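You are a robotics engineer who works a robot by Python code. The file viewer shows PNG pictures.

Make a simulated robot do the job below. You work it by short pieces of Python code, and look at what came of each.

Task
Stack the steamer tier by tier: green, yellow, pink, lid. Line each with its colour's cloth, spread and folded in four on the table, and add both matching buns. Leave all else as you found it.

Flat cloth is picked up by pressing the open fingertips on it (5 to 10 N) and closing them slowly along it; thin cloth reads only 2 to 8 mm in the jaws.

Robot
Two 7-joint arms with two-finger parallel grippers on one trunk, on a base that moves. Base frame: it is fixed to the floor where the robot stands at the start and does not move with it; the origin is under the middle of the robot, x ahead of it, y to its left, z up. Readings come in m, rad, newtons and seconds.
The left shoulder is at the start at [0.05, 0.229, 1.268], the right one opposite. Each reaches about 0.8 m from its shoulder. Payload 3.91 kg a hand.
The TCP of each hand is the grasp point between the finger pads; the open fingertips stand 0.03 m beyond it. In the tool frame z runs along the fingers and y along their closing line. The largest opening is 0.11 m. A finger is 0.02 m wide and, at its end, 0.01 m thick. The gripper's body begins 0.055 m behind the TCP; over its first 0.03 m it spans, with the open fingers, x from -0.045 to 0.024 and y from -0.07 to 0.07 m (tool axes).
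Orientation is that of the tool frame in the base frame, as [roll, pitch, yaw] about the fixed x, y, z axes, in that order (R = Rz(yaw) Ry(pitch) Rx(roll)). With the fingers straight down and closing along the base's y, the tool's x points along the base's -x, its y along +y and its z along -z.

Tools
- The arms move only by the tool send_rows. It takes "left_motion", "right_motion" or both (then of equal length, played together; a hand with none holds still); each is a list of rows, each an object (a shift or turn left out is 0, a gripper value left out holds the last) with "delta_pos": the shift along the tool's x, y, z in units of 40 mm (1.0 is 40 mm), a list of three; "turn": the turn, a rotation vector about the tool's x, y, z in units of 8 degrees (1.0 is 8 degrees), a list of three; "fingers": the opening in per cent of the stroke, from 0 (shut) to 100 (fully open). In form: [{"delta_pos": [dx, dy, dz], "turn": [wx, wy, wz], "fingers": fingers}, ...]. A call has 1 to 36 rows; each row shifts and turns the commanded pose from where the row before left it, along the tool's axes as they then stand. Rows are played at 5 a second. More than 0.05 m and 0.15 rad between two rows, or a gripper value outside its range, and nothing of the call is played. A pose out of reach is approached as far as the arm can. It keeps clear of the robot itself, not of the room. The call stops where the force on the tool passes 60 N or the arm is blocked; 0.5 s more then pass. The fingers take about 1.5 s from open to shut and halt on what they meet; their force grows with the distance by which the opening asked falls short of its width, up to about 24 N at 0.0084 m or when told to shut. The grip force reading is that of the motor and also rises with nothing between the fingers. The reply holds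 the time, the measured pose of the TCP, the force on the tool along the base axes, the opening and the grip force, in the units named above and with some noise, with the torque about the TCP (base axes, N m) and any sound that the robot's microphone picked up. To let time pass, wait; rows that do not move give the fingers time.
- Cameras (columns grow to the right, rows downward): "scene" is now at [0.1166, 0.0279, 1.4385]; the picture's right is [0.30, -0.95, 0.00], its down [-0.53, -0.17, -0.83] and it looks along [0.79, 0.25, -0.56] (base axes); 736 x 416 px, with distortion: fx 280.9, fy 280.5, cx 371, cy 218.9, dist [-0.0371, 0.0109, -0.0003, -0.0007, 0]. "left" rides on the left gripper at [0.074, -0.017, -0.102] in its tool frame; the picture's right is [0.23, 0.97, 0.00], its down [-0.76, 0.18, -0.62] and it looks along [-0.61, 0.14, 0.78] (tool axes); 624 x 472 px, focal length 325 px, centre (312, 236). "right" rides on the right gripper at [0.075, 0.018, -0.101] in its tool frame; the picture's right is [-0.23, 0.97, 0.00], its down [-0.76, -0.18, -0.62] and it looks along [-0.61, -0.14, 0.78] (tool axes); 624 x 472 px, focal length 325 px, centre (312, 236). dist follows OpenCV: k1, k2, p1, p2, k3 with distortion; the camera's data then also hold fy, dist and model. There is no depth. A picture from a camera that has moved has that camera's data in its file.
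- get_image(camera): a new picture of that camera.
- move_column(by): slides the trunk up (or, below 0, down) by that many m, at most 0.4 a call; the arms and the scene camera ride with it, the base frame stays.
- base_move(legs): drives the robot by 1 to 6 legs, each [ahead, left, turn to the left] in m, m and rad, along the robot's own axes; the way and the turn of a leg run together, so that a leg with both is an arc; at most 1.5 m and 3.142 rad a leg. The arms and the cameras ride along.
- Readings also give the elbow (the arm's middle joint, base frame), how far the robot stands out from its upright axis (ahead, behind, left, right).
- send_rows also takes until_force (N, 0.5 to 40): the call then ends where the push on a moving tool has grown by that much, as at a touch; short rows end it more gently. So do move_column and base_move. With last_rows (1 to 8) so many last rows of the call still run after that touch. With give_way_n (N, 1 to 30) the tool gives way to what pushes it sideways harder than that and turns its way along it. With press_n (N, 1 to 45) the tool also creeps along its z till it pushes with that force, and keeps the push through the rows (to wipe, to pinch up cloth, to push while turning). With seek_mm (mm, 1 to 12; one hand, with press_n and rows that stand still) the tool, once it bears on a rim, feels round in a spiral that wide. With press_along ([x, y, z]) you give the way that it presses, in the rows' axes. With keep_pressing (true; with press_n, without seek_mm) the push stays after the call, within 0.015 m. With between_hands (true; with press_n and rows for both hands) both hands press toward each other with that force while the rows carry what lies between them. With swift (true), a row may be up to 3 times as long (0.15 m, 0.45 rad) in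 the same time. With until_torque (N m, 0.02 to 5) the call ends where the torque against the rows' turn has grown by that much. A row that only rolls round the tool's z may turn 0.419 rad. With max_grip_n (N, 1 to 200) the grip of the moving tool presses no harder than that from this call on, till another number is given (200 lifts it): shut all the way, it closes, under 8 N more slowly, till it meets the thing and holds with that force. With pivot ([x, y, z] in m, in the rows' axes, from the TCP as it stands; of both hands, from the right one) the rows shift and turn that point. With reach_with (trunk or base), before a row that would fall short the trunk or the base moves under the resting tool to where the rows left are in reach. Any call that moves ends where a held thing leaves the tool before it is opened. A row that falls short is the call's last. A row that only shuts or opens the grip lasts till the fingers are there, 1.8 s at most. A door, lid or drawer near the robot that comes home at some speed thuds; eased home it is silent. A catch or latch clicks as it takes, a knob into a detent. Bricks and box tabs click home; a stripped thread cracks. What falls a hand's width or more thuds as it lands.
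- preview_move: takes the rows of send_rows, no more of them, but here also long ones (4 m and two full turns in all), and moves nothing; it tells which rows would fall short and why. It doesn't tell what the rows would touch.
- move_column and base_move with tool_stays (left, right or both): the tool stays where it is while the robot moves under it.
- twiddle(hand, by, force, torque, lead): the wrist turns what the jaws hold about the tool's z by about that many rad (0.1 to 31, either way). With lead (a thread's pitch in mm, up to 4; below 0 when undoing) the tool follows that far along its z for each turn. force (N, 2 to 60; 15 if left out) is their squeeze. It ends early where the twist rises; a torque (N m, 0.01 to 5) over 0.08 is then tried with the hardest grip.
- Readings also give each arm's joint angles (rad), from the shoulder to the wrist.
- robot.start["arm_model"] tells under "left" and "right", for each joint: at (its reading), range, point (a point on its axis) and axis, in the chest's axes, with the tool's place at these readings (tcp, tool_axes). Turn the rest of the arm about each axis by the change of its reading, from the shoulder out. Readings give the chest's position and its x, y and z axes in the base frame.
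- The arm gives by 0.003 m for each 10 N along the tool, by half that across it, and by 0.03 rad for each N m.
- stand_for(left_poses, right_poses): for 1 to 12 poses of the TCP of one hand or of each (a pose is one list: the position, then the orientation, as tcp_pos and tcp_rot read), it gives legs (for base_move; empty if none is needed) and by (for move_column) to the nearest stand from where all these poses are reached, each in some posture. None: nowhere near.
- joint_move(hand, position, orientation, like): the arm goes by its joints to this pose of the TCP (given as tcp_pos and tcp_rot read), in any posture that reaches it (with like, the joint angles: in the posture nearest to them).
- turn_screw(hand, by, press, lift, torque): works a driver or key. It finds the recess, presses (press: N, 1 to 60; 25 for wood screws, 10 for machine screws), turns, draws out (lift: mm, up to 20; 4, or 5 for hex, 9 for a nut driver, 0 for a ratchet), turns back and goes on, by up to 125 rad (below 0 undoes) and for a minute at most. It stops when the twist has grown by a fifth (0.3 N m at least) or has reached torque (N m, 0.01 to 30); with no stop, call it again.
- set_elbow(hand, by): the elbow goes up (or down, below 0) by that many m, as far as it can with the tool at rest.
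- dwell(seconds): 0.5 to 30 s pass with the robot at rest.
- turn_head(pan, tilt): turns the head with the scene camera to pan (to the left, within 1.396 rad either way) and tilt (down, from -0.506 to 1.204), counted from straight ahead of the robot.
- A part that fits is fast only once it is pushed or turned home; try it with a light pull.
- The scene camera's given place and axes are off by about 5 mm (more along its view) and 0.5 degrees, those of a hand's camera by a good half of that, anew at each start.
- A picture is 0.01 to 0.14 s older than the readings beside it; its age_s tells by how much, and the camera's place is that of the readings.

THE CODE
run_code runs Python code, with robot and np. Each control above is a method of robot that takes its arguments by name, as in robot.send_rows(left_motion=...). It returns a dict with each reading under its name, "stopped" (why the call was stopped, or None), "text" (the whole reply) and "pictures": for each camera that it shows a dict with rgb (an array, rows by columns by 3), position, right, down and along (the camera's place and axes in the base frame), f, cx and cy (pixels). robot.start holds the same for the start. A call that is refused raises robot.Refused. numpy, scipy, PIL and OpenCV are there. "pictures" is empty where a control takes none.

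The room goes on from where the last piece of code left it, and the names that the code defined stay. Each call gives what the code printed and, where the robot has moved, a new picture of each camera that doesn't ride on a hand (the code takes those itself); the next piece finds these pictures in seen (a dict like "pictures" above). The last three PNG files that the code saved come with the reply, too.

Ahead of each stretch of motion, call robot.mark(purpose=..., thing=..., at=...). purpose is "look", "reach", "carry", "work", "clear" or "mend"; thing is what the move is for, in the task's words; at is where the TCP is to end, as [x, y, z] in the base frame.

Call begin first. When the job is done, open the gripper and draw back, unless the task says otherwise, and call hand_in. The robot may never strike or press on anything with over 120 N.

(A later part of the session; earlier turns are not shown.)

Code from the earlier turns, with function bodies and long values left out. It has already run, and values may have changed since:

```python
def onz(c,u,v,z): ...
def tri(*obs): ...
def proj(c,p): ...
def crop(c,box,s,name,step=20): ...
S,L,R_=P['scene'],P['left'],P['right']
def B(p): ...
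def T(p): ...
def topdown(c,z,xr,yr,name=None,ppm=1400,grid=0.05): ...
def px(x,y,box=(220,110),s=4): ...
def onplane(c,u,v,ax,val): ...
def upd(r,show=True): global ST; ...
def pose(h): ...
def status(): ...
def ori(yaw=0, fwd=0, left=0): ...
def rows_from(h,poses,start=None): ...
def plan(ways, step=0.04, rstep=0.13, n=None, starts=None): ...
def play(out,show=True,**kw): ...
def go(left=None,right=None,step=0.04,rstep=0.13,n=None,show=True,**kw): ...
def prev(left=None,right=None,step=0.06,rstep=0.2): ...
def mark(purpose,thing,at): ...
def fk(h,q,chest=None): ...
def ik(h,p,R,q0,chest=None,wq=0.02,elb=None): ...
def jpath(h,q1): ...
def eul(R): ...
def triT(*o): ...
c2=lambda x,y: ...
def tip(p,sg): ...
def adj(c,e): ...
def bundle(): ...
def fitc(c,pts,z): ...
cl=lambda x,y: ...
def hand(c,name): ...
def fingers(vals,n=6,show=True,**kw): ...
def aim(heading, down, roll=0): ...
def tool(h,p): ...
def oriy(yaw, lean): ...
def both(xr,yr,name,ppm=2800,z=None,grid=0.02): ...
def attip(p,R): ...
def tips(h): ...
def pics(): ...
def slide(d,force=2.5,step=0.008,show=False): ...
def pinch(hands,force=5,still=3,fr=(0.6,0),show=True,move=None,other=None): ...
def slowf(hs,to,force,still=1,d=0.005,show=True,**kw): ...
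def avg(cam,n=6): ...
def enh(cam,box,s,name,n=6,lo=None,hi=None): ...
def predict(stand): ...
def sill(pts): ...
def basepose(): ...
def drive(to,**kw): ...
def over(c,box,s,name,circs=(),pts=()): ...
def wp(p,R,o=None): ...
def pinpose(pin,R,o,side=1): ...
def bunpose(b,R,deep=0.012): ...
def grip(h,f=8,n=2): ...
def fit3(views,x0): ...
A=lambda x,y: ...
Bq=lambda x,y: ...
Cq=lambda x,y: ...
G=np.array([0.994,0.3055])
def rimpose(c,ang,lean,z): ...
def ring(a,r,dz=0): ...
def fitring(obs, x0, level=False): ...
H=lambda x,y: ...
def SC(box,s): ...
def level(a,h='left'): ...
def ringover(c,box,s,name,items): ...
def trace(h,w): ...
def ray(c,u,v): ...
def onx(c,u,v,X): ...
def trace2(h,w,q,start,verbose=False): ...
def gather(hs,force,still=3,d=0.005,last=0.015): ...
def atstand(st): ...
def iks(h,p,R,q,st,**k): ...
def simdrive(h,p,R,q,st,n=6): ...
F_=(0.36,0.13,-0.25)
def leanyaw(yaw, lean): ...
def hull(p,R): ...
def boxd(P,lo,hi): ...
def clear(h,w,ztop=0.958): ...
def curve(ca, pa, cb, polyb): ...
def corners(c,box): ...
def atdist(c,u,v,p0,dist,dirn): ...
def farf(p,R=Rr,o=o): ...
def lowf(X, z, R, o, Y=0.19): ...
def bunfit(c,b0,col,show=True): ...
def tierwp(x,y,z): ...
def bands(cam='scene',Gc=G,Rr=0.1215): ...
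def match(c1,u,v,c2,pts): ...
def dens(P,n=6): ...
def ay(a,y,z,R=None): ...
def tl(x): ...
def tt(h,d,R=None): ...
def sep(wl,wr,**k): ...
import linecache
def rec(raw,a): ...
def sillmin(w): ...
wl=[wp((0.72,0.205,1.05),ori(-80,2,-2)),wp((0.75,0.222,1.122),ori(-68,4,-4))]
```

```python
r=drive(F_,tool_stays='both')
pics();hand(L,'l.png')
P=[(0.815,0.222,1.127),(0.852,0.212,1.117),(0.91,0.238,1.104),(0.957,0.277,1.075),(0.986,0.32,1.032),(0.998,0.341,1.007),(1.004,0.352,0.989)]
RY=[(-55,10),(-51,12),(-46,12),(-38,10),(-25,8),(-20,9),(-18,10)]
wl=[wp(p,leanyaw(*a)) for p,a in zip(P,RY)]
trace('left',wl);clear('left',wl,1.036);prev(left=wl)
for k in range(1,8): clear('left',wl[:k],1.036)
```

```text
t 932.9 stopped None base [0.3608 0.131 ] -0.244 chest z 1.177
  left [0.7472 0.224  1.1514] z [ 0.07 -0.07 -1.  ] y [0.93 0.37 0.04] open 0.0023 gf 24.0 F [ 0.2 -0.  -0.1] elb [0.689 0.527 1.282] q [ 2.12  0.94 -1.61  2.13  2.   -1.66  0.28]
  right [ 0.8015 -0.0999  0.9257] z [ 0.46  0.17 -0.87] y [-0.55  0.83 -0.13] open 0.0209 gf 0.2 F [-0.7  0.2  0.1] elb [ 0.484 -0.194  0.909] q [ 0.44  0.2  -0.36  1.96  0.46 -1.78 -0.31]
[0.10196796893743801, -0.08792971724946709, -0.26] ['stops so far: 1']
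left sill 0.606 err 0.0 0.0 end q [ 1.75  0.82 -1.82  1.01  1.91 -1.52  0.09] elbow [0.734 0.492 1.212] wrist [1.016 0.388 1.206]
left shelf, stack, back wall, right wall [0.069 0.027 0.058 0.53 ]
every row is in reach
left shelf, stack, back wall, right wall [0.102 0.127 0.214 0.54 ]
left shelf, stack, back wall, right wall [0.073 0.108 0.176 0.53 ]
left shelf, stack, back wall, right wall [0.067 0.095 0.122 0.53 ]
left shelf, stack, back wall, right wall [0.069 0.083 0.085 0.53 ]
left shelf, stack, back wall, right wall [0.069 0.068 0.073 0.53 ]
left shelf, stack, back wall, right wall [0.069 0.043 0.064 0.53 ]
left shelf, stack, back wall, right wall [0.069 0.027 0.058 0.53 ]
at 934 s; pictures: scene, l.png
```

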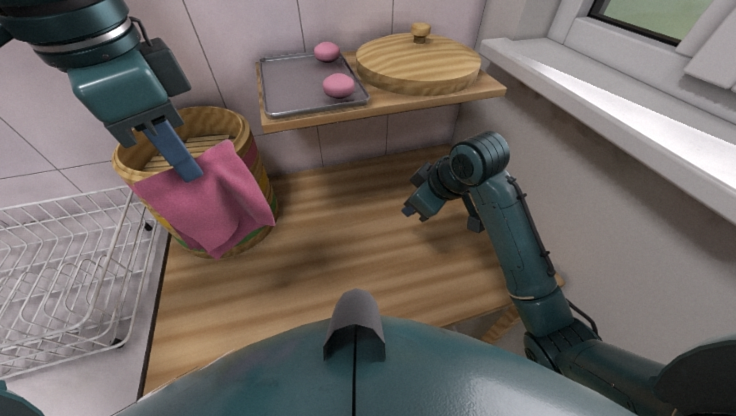

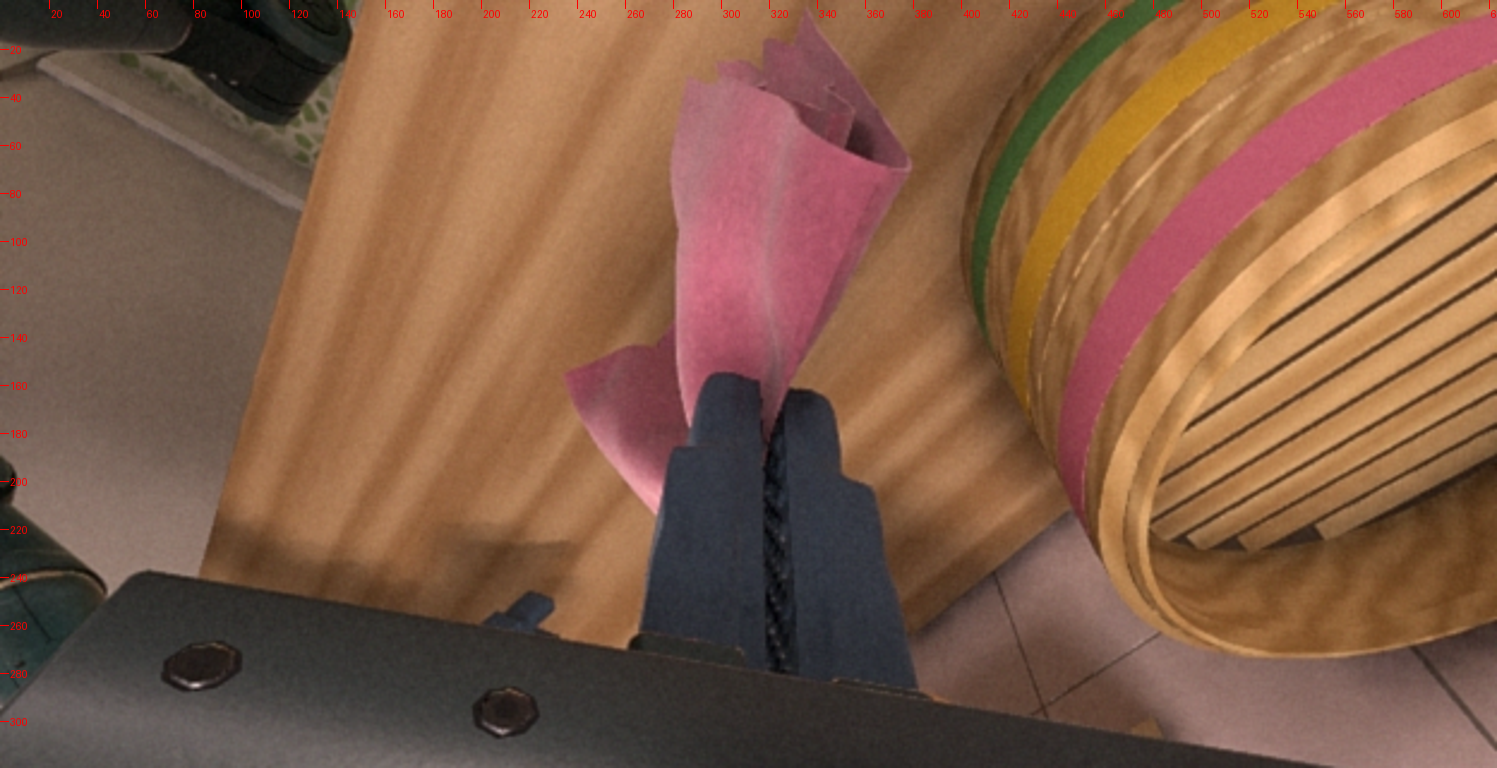

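```python
mark('carry','pink cloth',wl[-1][0])
go(left=wl[:5],step=0.02)
pics();hand(L,'l.png');crop(S,(100,80,290,250),6,'s.png',10)
```

```text
["left joints allow a turn about the tool's z of: [3.142, -2.967]", 'stops so far: 1']
t 937.5 stopped None base [0.3608 0.1309] -0.244 chest z 1.1765
  left [0.9876 0.3235 1.0617] z [-0.05 -0.13 -0.99] y [ 0.42  0.9  -0.14] open 0.0023 gf 23.9 F [-0.4 -0.4  0. ] elb [0.733 0.487 1.23 ] q [ 1.83  0.8  -1.78  1.12  1.88 -1.61  0.12]
  right [ 0.8016 -0.1003  0.9256] z [ 0.46  0.17 -0.87] y [-0.55  0.83 -0.13] open 0.0209 gf 0.1 F [-0.8  0.2  0.4] elb [ 0.484 -0.194  0.909] q [ 0.44  0.2  -0.36  1.96  0.46 -1.78 -0.31]
at 938 s; pictures: scene, l.png, s.png
```

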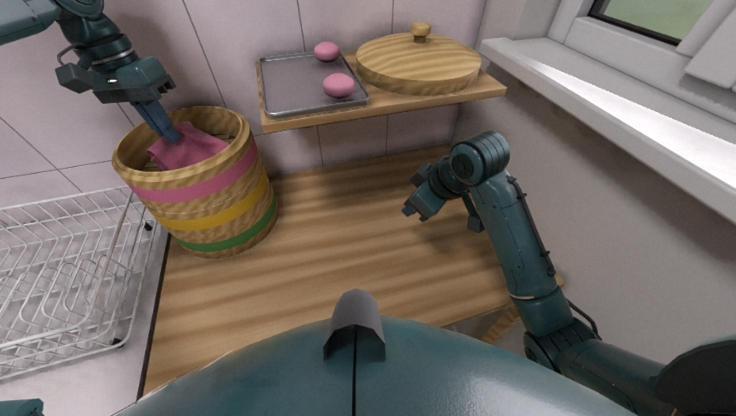

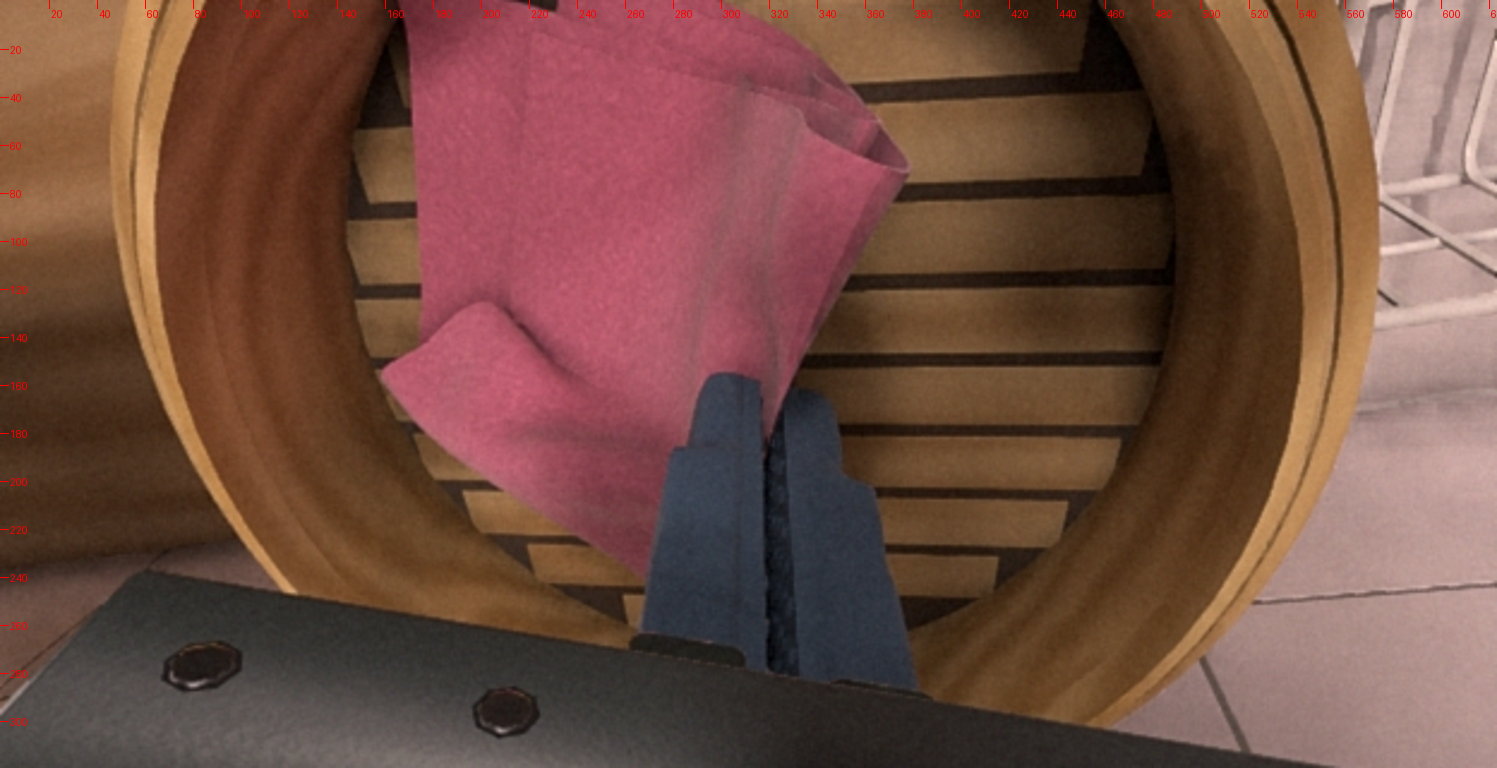

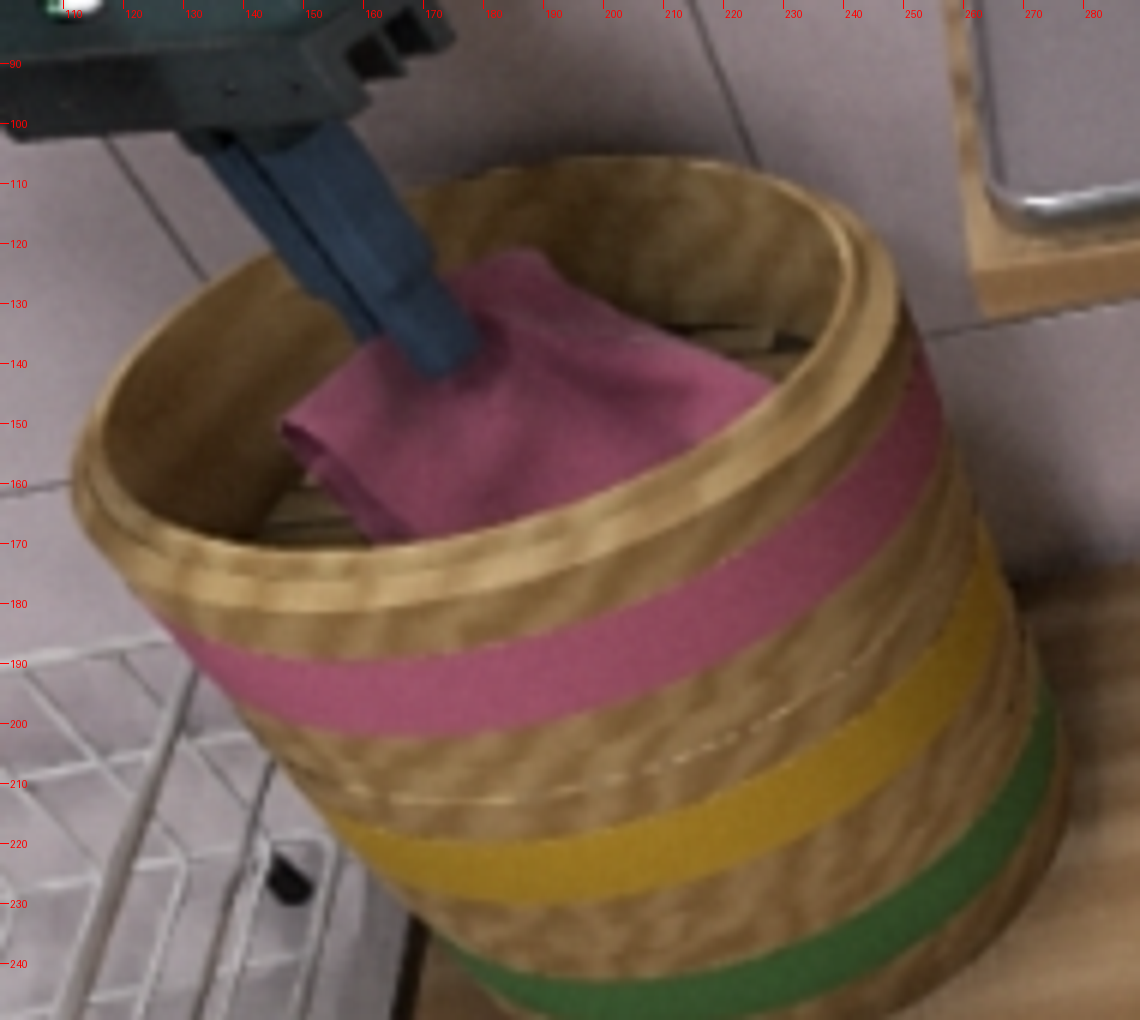

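```python
for uv in [(168,0),(175,140),(158,155),(215,10)]:
    a=T(onz(L,*uv,0.973));print(uv,a.round(3),np.hypot(*(a[:2]-G[:2])).round(3))
wl=[wp((0.999,0.344,1.008),leanyaw(-20,9)),wp((1.007,0.357,0.989),leanyaw(-18,10))]
trace('left',wl);clear('left',wl,1.036)
go(left=wl,step=0.012)
pics();hand(L,'l.png');crop(S,(100,80,290,250),6,'s.png',10)
```

```text
(168, 0) [0.904 0.252 0.973] 0.105
(175, 140) [0.973 0.221 0.973] 0.087
(158, 155) [0.981 0.204 0.973] 0.103
(215, 10) [0.913 0.275 0.973] 0.087
left sill 0.669 err 0.0 0.0 end q [ 1.73  0.82 -1.79  0.98  1.89 -1.54  0.08] elbow [0.734 0.491 1.209] wrist [1.019 0.393 1.206]
left shelf, stack, back wall, right wall [0.118 0.023 0.055 0.631]
["left joints allow a turn about the tool's z of: [2.967, -2.967]", 'stops so far: 1']
t 939.4 stopped None base [0.3609 0.1309] -0.244 chest z 1.1781
  left [1.0092 0.3619 1.0186] z [-0.06 -0.17 -0.98] y [ 0.31  0.94 -0.18] open 0.0023 gf 23.8 F [-0.3 -0.4  0. ] elb [0.736 0.489 1.211] q [ 1.74  0.81 -1.8   0.97  1.9  -1.53  0.07]
  right [ 0.8017 -0.1005  0.9255] z [ 0.46  0.17 -0.87] y [-0.55  0.83 -0.13] open 0.0209 gf 0.0 F [-0.8  0.3  0.2] elb [ 0.484 -0.194  0.91 ] q [ 0.44  0.2  -0.36  1.96  0.46 -1.77 -0.31]
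at 939 s; pictures: scene, l.png, s.png
```

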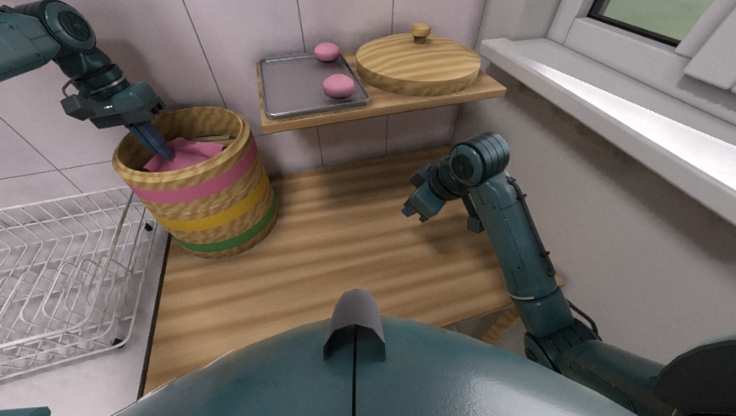

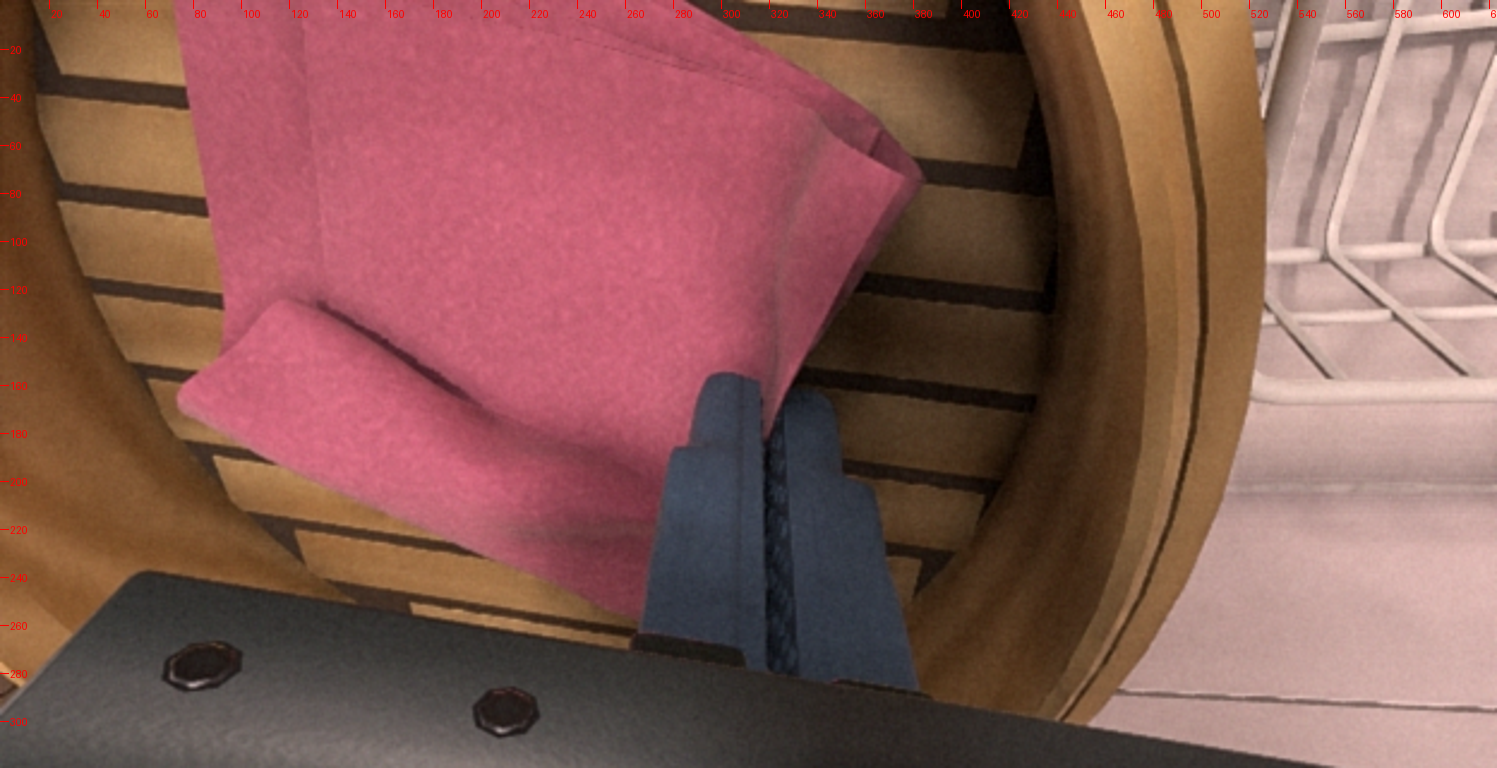

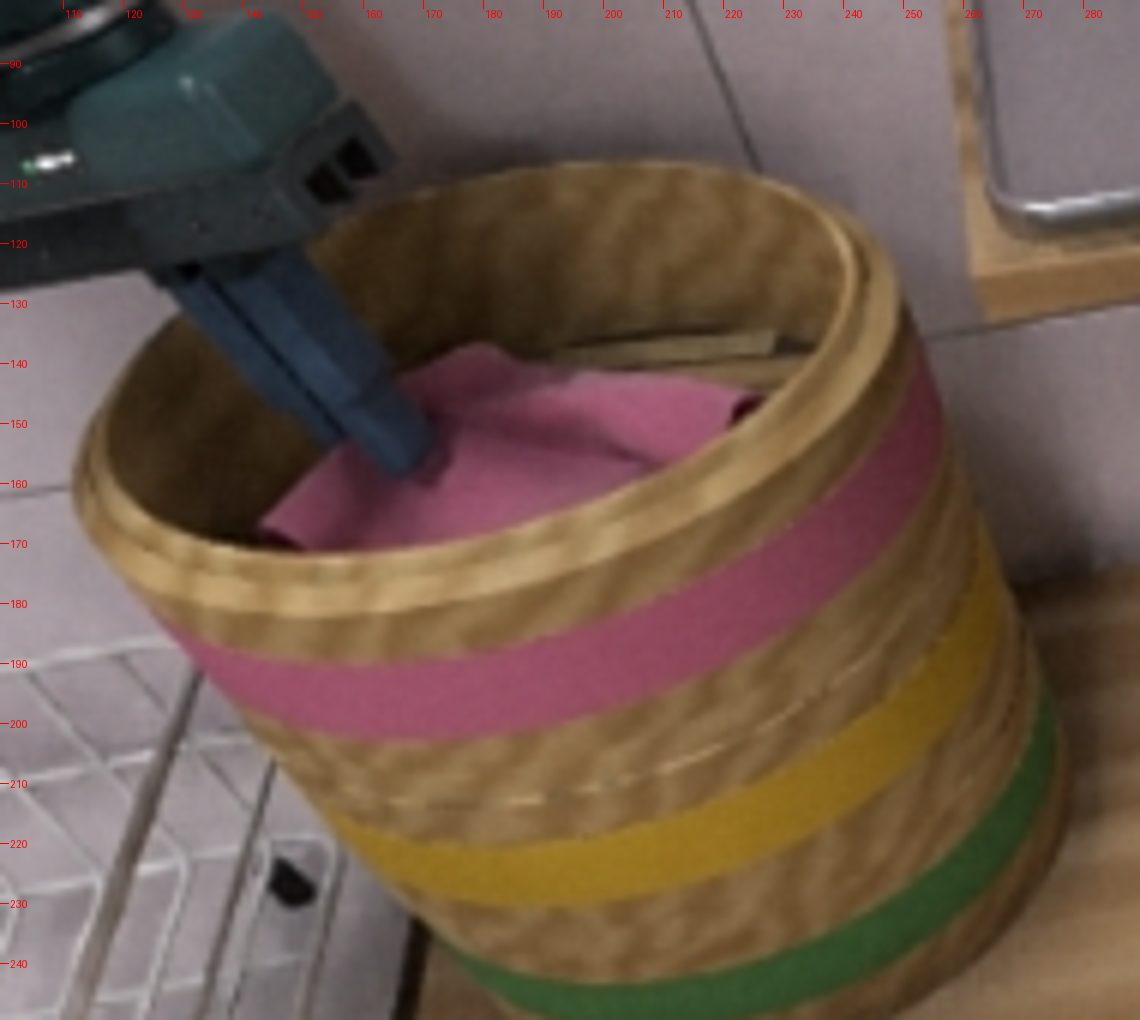

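```python
mark('clear','pink cloth',(1.0,0.35,1.13))
upd(robot.send_rows(left_motion=[{'fingers':28}]),False)
wl=[wp((1.011,0.367,1.022),leanyaw(-18,10),0.035),wp((0.99,0.34,1.10),leanyaw(-22,5),0.05)]
clear('left',wl,1.036)
go(left=wl,step=0.03)
pics();hand(L,'l.png');crop(S,(100,80,290,250),6,'s.png',10)
```

```text
left shelf, stack, back wall, right wall [0.154 0.018 0.051 0.642]
["left joints allow a turn about the tool's z of: [3.142, -2.967]", 'stops so far: 1']
t 941.8 stopped None base [0.3608 0.1309] -0.244 chest z 1.1779
  left [0.991  0.3423 1.1301] z [-0.03 -0.08 -1.  ] y [ 0.37  0.93 -0.09] open 0.0503 gf 0.0 F [ 0.  -0.4 -0.2] elb [0.729 0.481 1.262] q [ 1.96  0.77 -1.8   1.03  1.87 -1.74  0.13]
  right [ 0.8016 -0.1004  0.9255] z [ 0.46  0.17 -0.87] y [-0.55  0.83 -0.13] open 0.0209 gf 0.0 F [-0.7  0.1  0.4] elb [ 0.484 -0.194  0.91 ] q [ 0.44  0.2  -0.36  1.96  0.46 -1.77 -0.31]
at 942 s; pictures: scene, l.png, s.png
```

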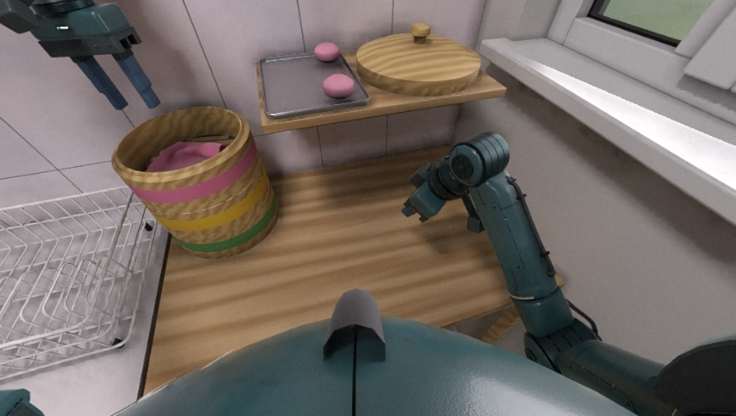

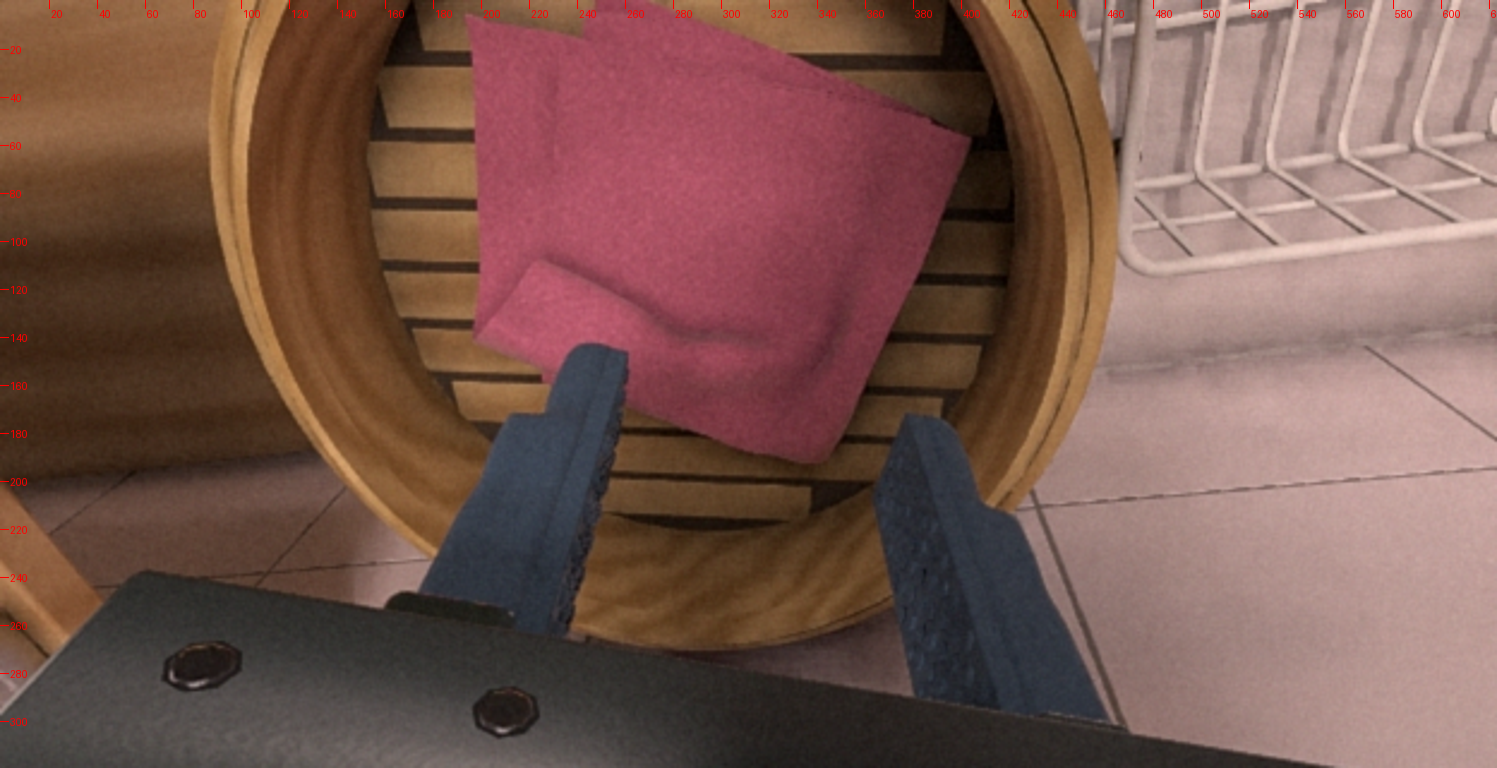

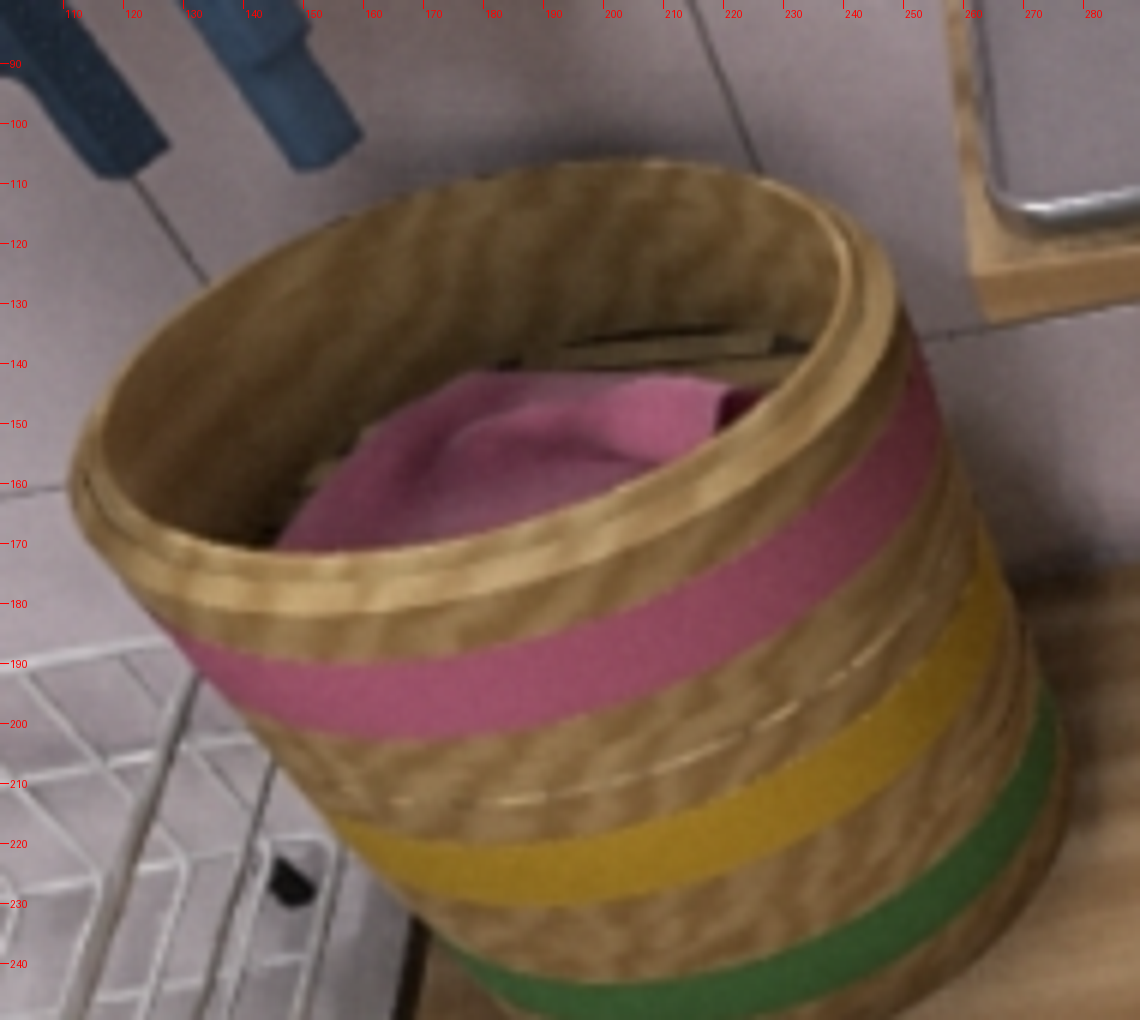

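```python
enh('left',(170,0,420,200),6,'l.png',n=8,lo=25,hi=110)
pts={'2nd':(194.5,6),'top':(226,12),'bot?':(243,12),'bot2':(250,-6),'crease near':(403,57),'crease far':(339,192),'far corner':(197,141)}
Wp={k:T(onz(L,*uv,0.973)) for k,uv in pts.items()}
for k,a in Wp.items(): print(k,a.round(3),np.hypot(*(a[:2]-G[:2])).round(3))
topdown(L,0.973,(0.88,1.11),(0.19,0.42),'t.png',4500,0.02)
```

```text
2nd [0.916 0.258 0.973] 0.091
top [0.923 0.279 0.973] 0.076
bot? [0.924 0.291 0.973] 0.071
bot2 [0.915 0.298 0.973] 0.079
crease near [0.966 0.397 0.973] 0.096
crease far [1.07  0.342 0.973] 0.084
far corner [1.007 0.225 0.973] 0.081
at 942 s; pictures: l.png, t.png
```

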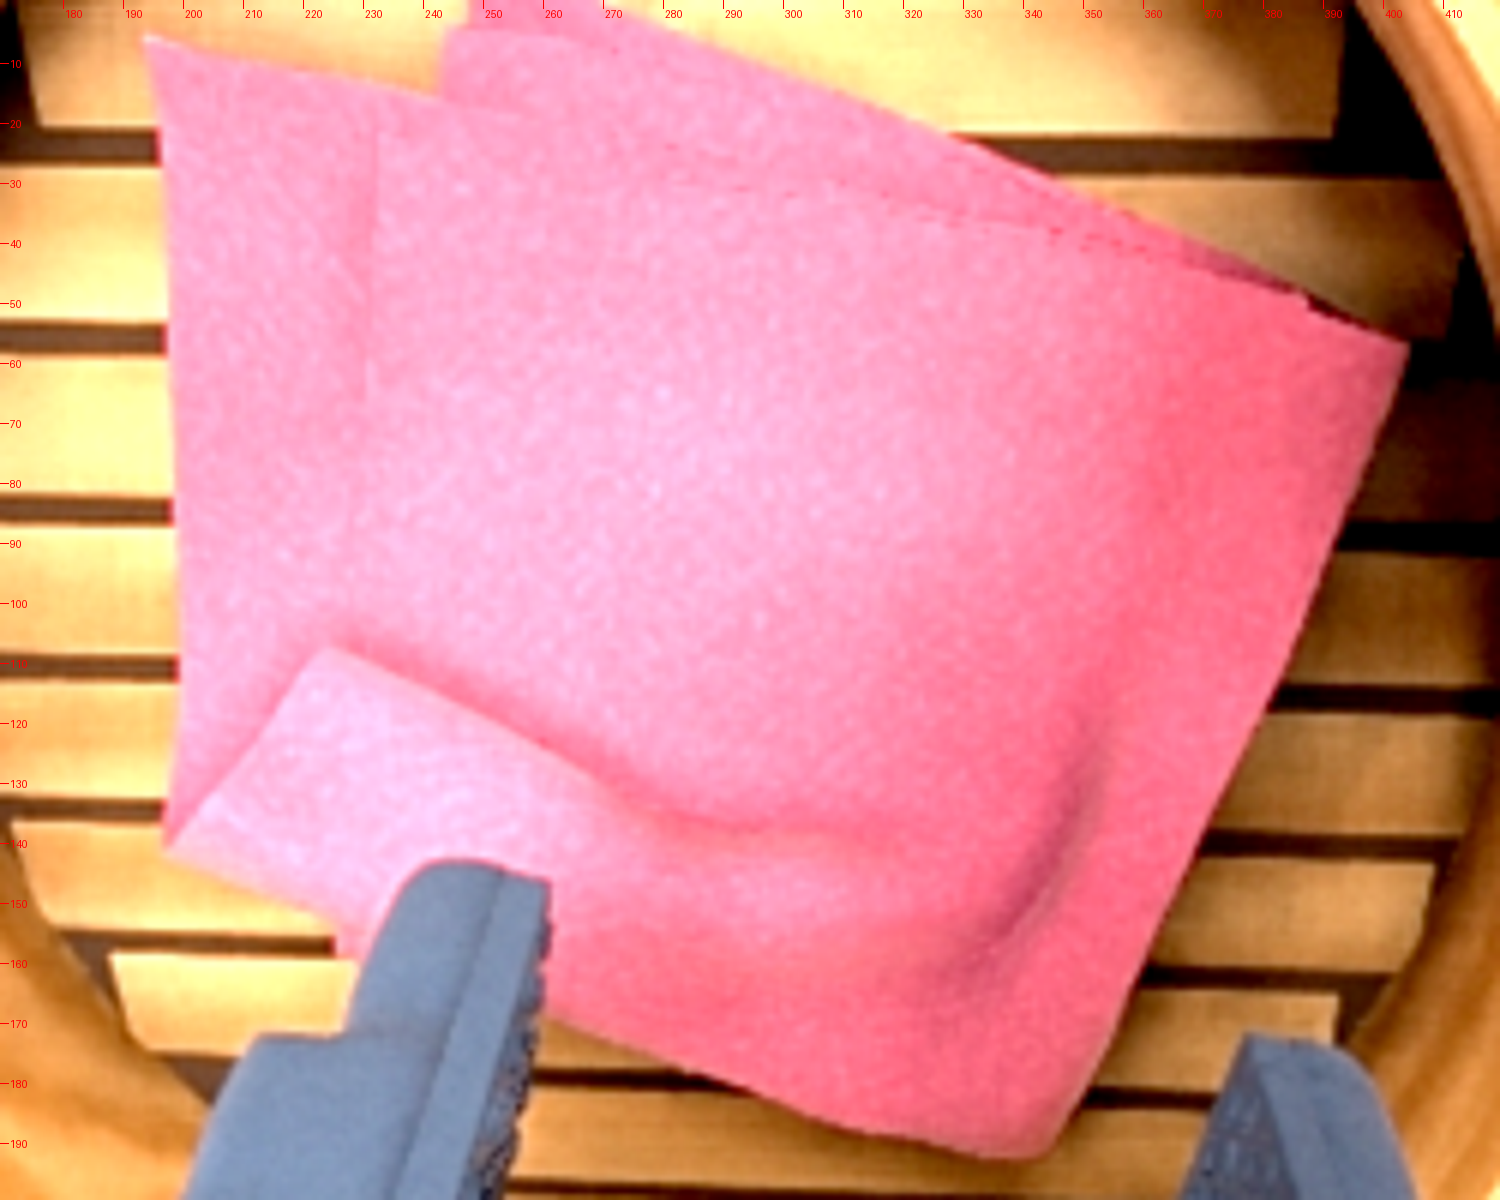

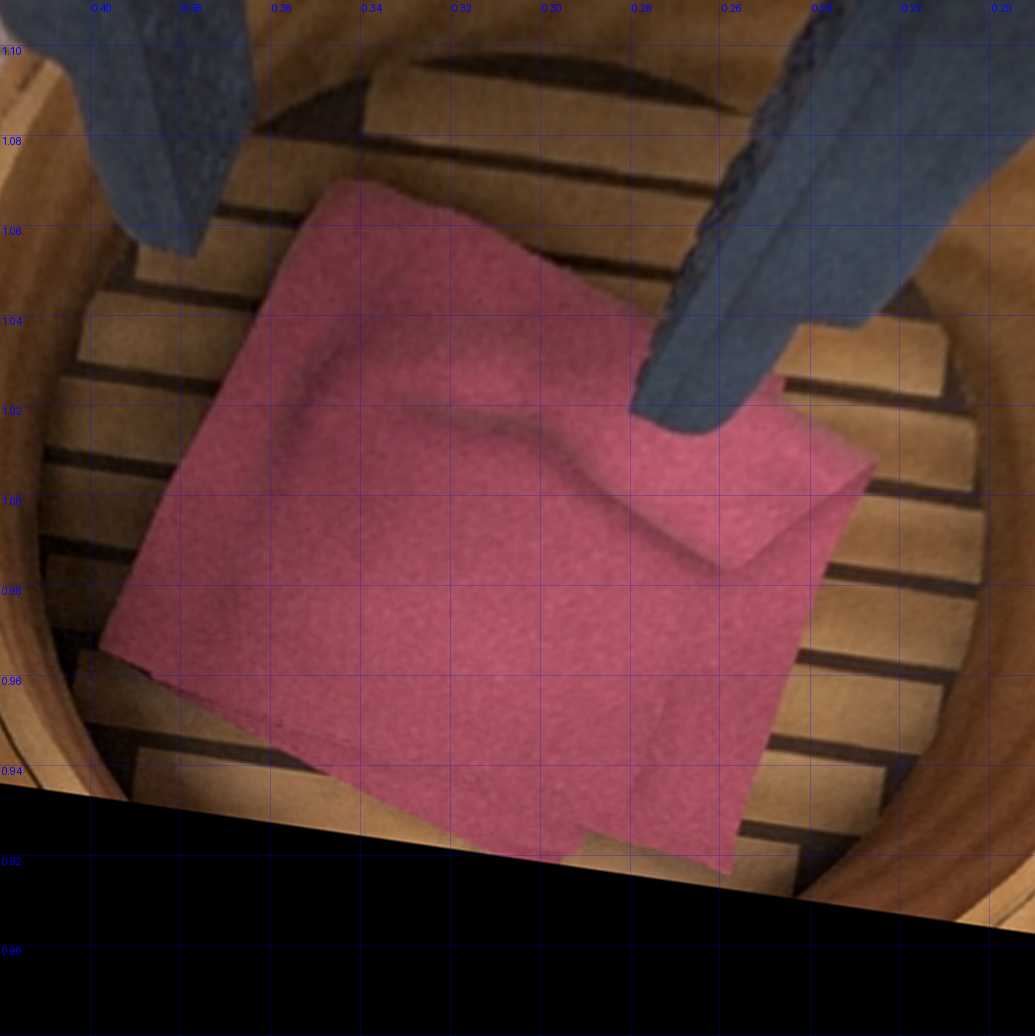

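```python
Rt=ori(-3,3,0)
wl=[wp((0.955,0.31,1.075),ori(-10,2,-2),0.04),wp((0.927,0.289,1.005),Rt,0.04)]
clear('left',wl+[wp((0.923,0.289,0.969),Rt)],1.036);trace('left',wl)
mark('work','pink cloth: even the layers',attip(np.array([0.923,0.289,0.97]),Rt))
go(left=wl,step=0.025)
pics();hand(L,'l.png')
topdown(L,0.971,(0.88,1.0),(0.22,0.36),'t.png',7000,0.01)
```

```text
left shelf, stack, back wall, right wall [0.074 0.011 0.081 0.588]
left sill 0.625 err 0.0 0.0 end q [ 1.9   0.89 -1.88  1.59  1.73 -1.48  0.86] elbow [0.715 0.513 1.239] wrist [0.916 0.289 1.225]
["left joints allow a turn about the tool's z of: [3.84, -2.094]", 'stops so far: 1']
t 943.6 stopped None base [0.3609 0.1309] -0.244 chest z 1.1778
  left [0.9257 0.2897 1.0346] z [ 0.05 -0.   -1.  ] y [0.06 1.   0.  ] open 0.0403 gf 0.0 F [ 0.1 -0.1 -0.1] elb [0.716 0.513 1.238] q [ 1.89  0.89 -1.88  1.59  1.73 -1.48  0.85]
  right [ 0.8017 -0.1003  0.9256] z [ 0.46  0.17 -0.87] y [-0.55  0.83 -0.13] open 0.0209 gf 0.1 F [-0.9  0.2  0.4] elb [ 0.484 -0.194  0.91 ] q [ 0.44  0.2  -0.36  1.96  0.46 -1.77 -0.31]
at 944 s; pictures: scene, l.png, t.png
```

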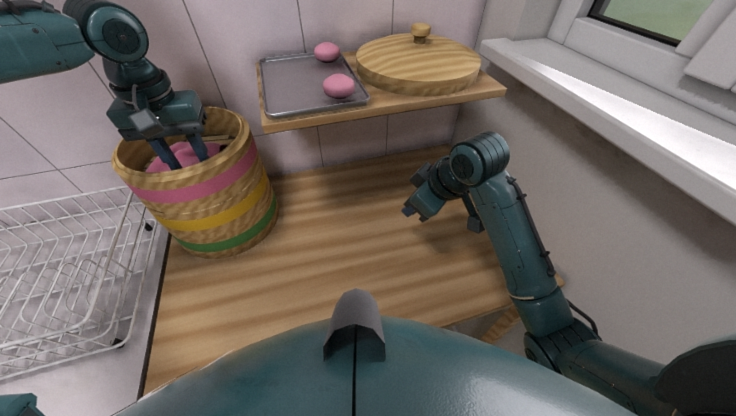

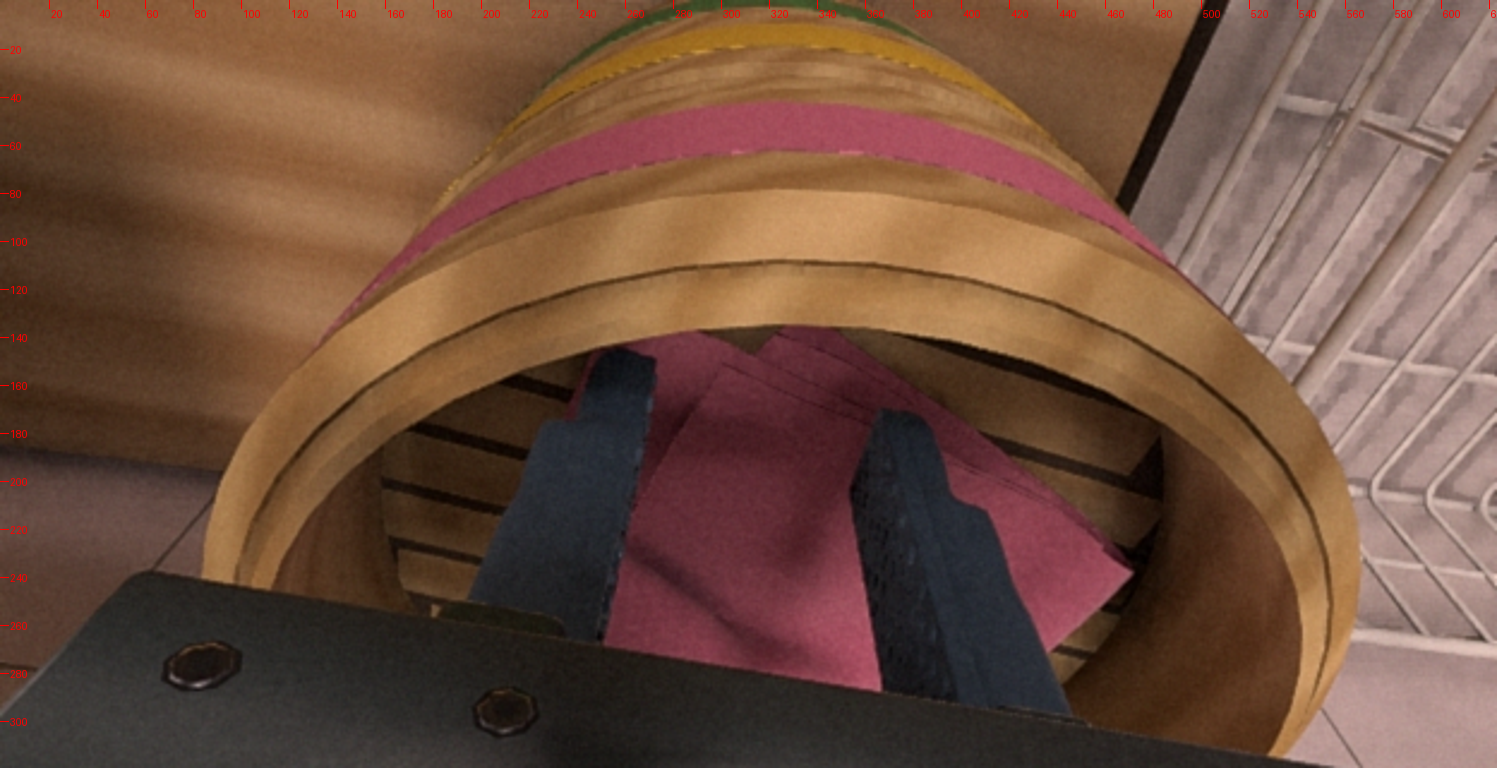

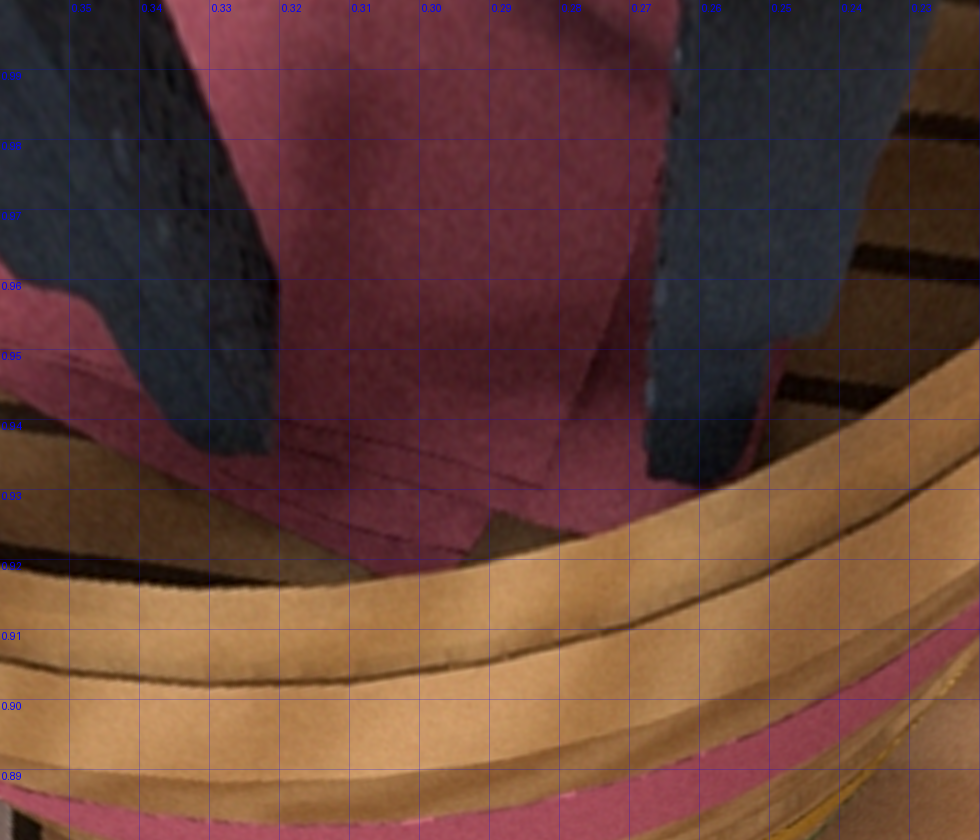

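```python
Rt=ori(4,0,0)
wl=[wp((0.921,0.286,0.977),Rt,0.036)]
clear('left',wl+[wp((0.921,0.286,0.968),Rt)],1.036)
go(left=wl,step=0.012,show=False)
slowf(['left'],0.015,3,still=3,d=0.004)
pics();hand(L,'l.png')
topdown(L,0.971,(0.88,1.0),(0.22,0.36),'t.png',7000,0.01)
```

```text
left shelf, stack, back wall, right wall [0.071 0.013 0.152 0.584]
["left joints allow a turn about the tool's z of: [3.84, -2.094]", 'stops so far: 1']
t 947.5 stopped None base [0.3609 0.1309] -0.244 chest z 1.1767
  left [0.9209 0.2859 1.0002] z [ 0.  0. -1.] y [-0.07  1.    0.  ] open 0.0153 gf 0.9 F [0.2 0.2 2.8] elb [0.722 0.508 1.228] q [ 1.84  0.87 -1.92  1.58  1.75 -1.43  0.97]
  right [ 0.8015 -0.1004  0.9255] z [ 0.46  0.17 -0.87] y [-0.55  0.83 -0.13] open 0.0209 gf 0.0 F [-0.6  0.4  0.4] elb [ 0.484 -0.194  0.909] q [ 0.44  0.2  -0.36  1.96  0.46 -1.78 -0.31]
['stops so far: 1']
at 948 s; pictures: scene, l.png, t.png
```

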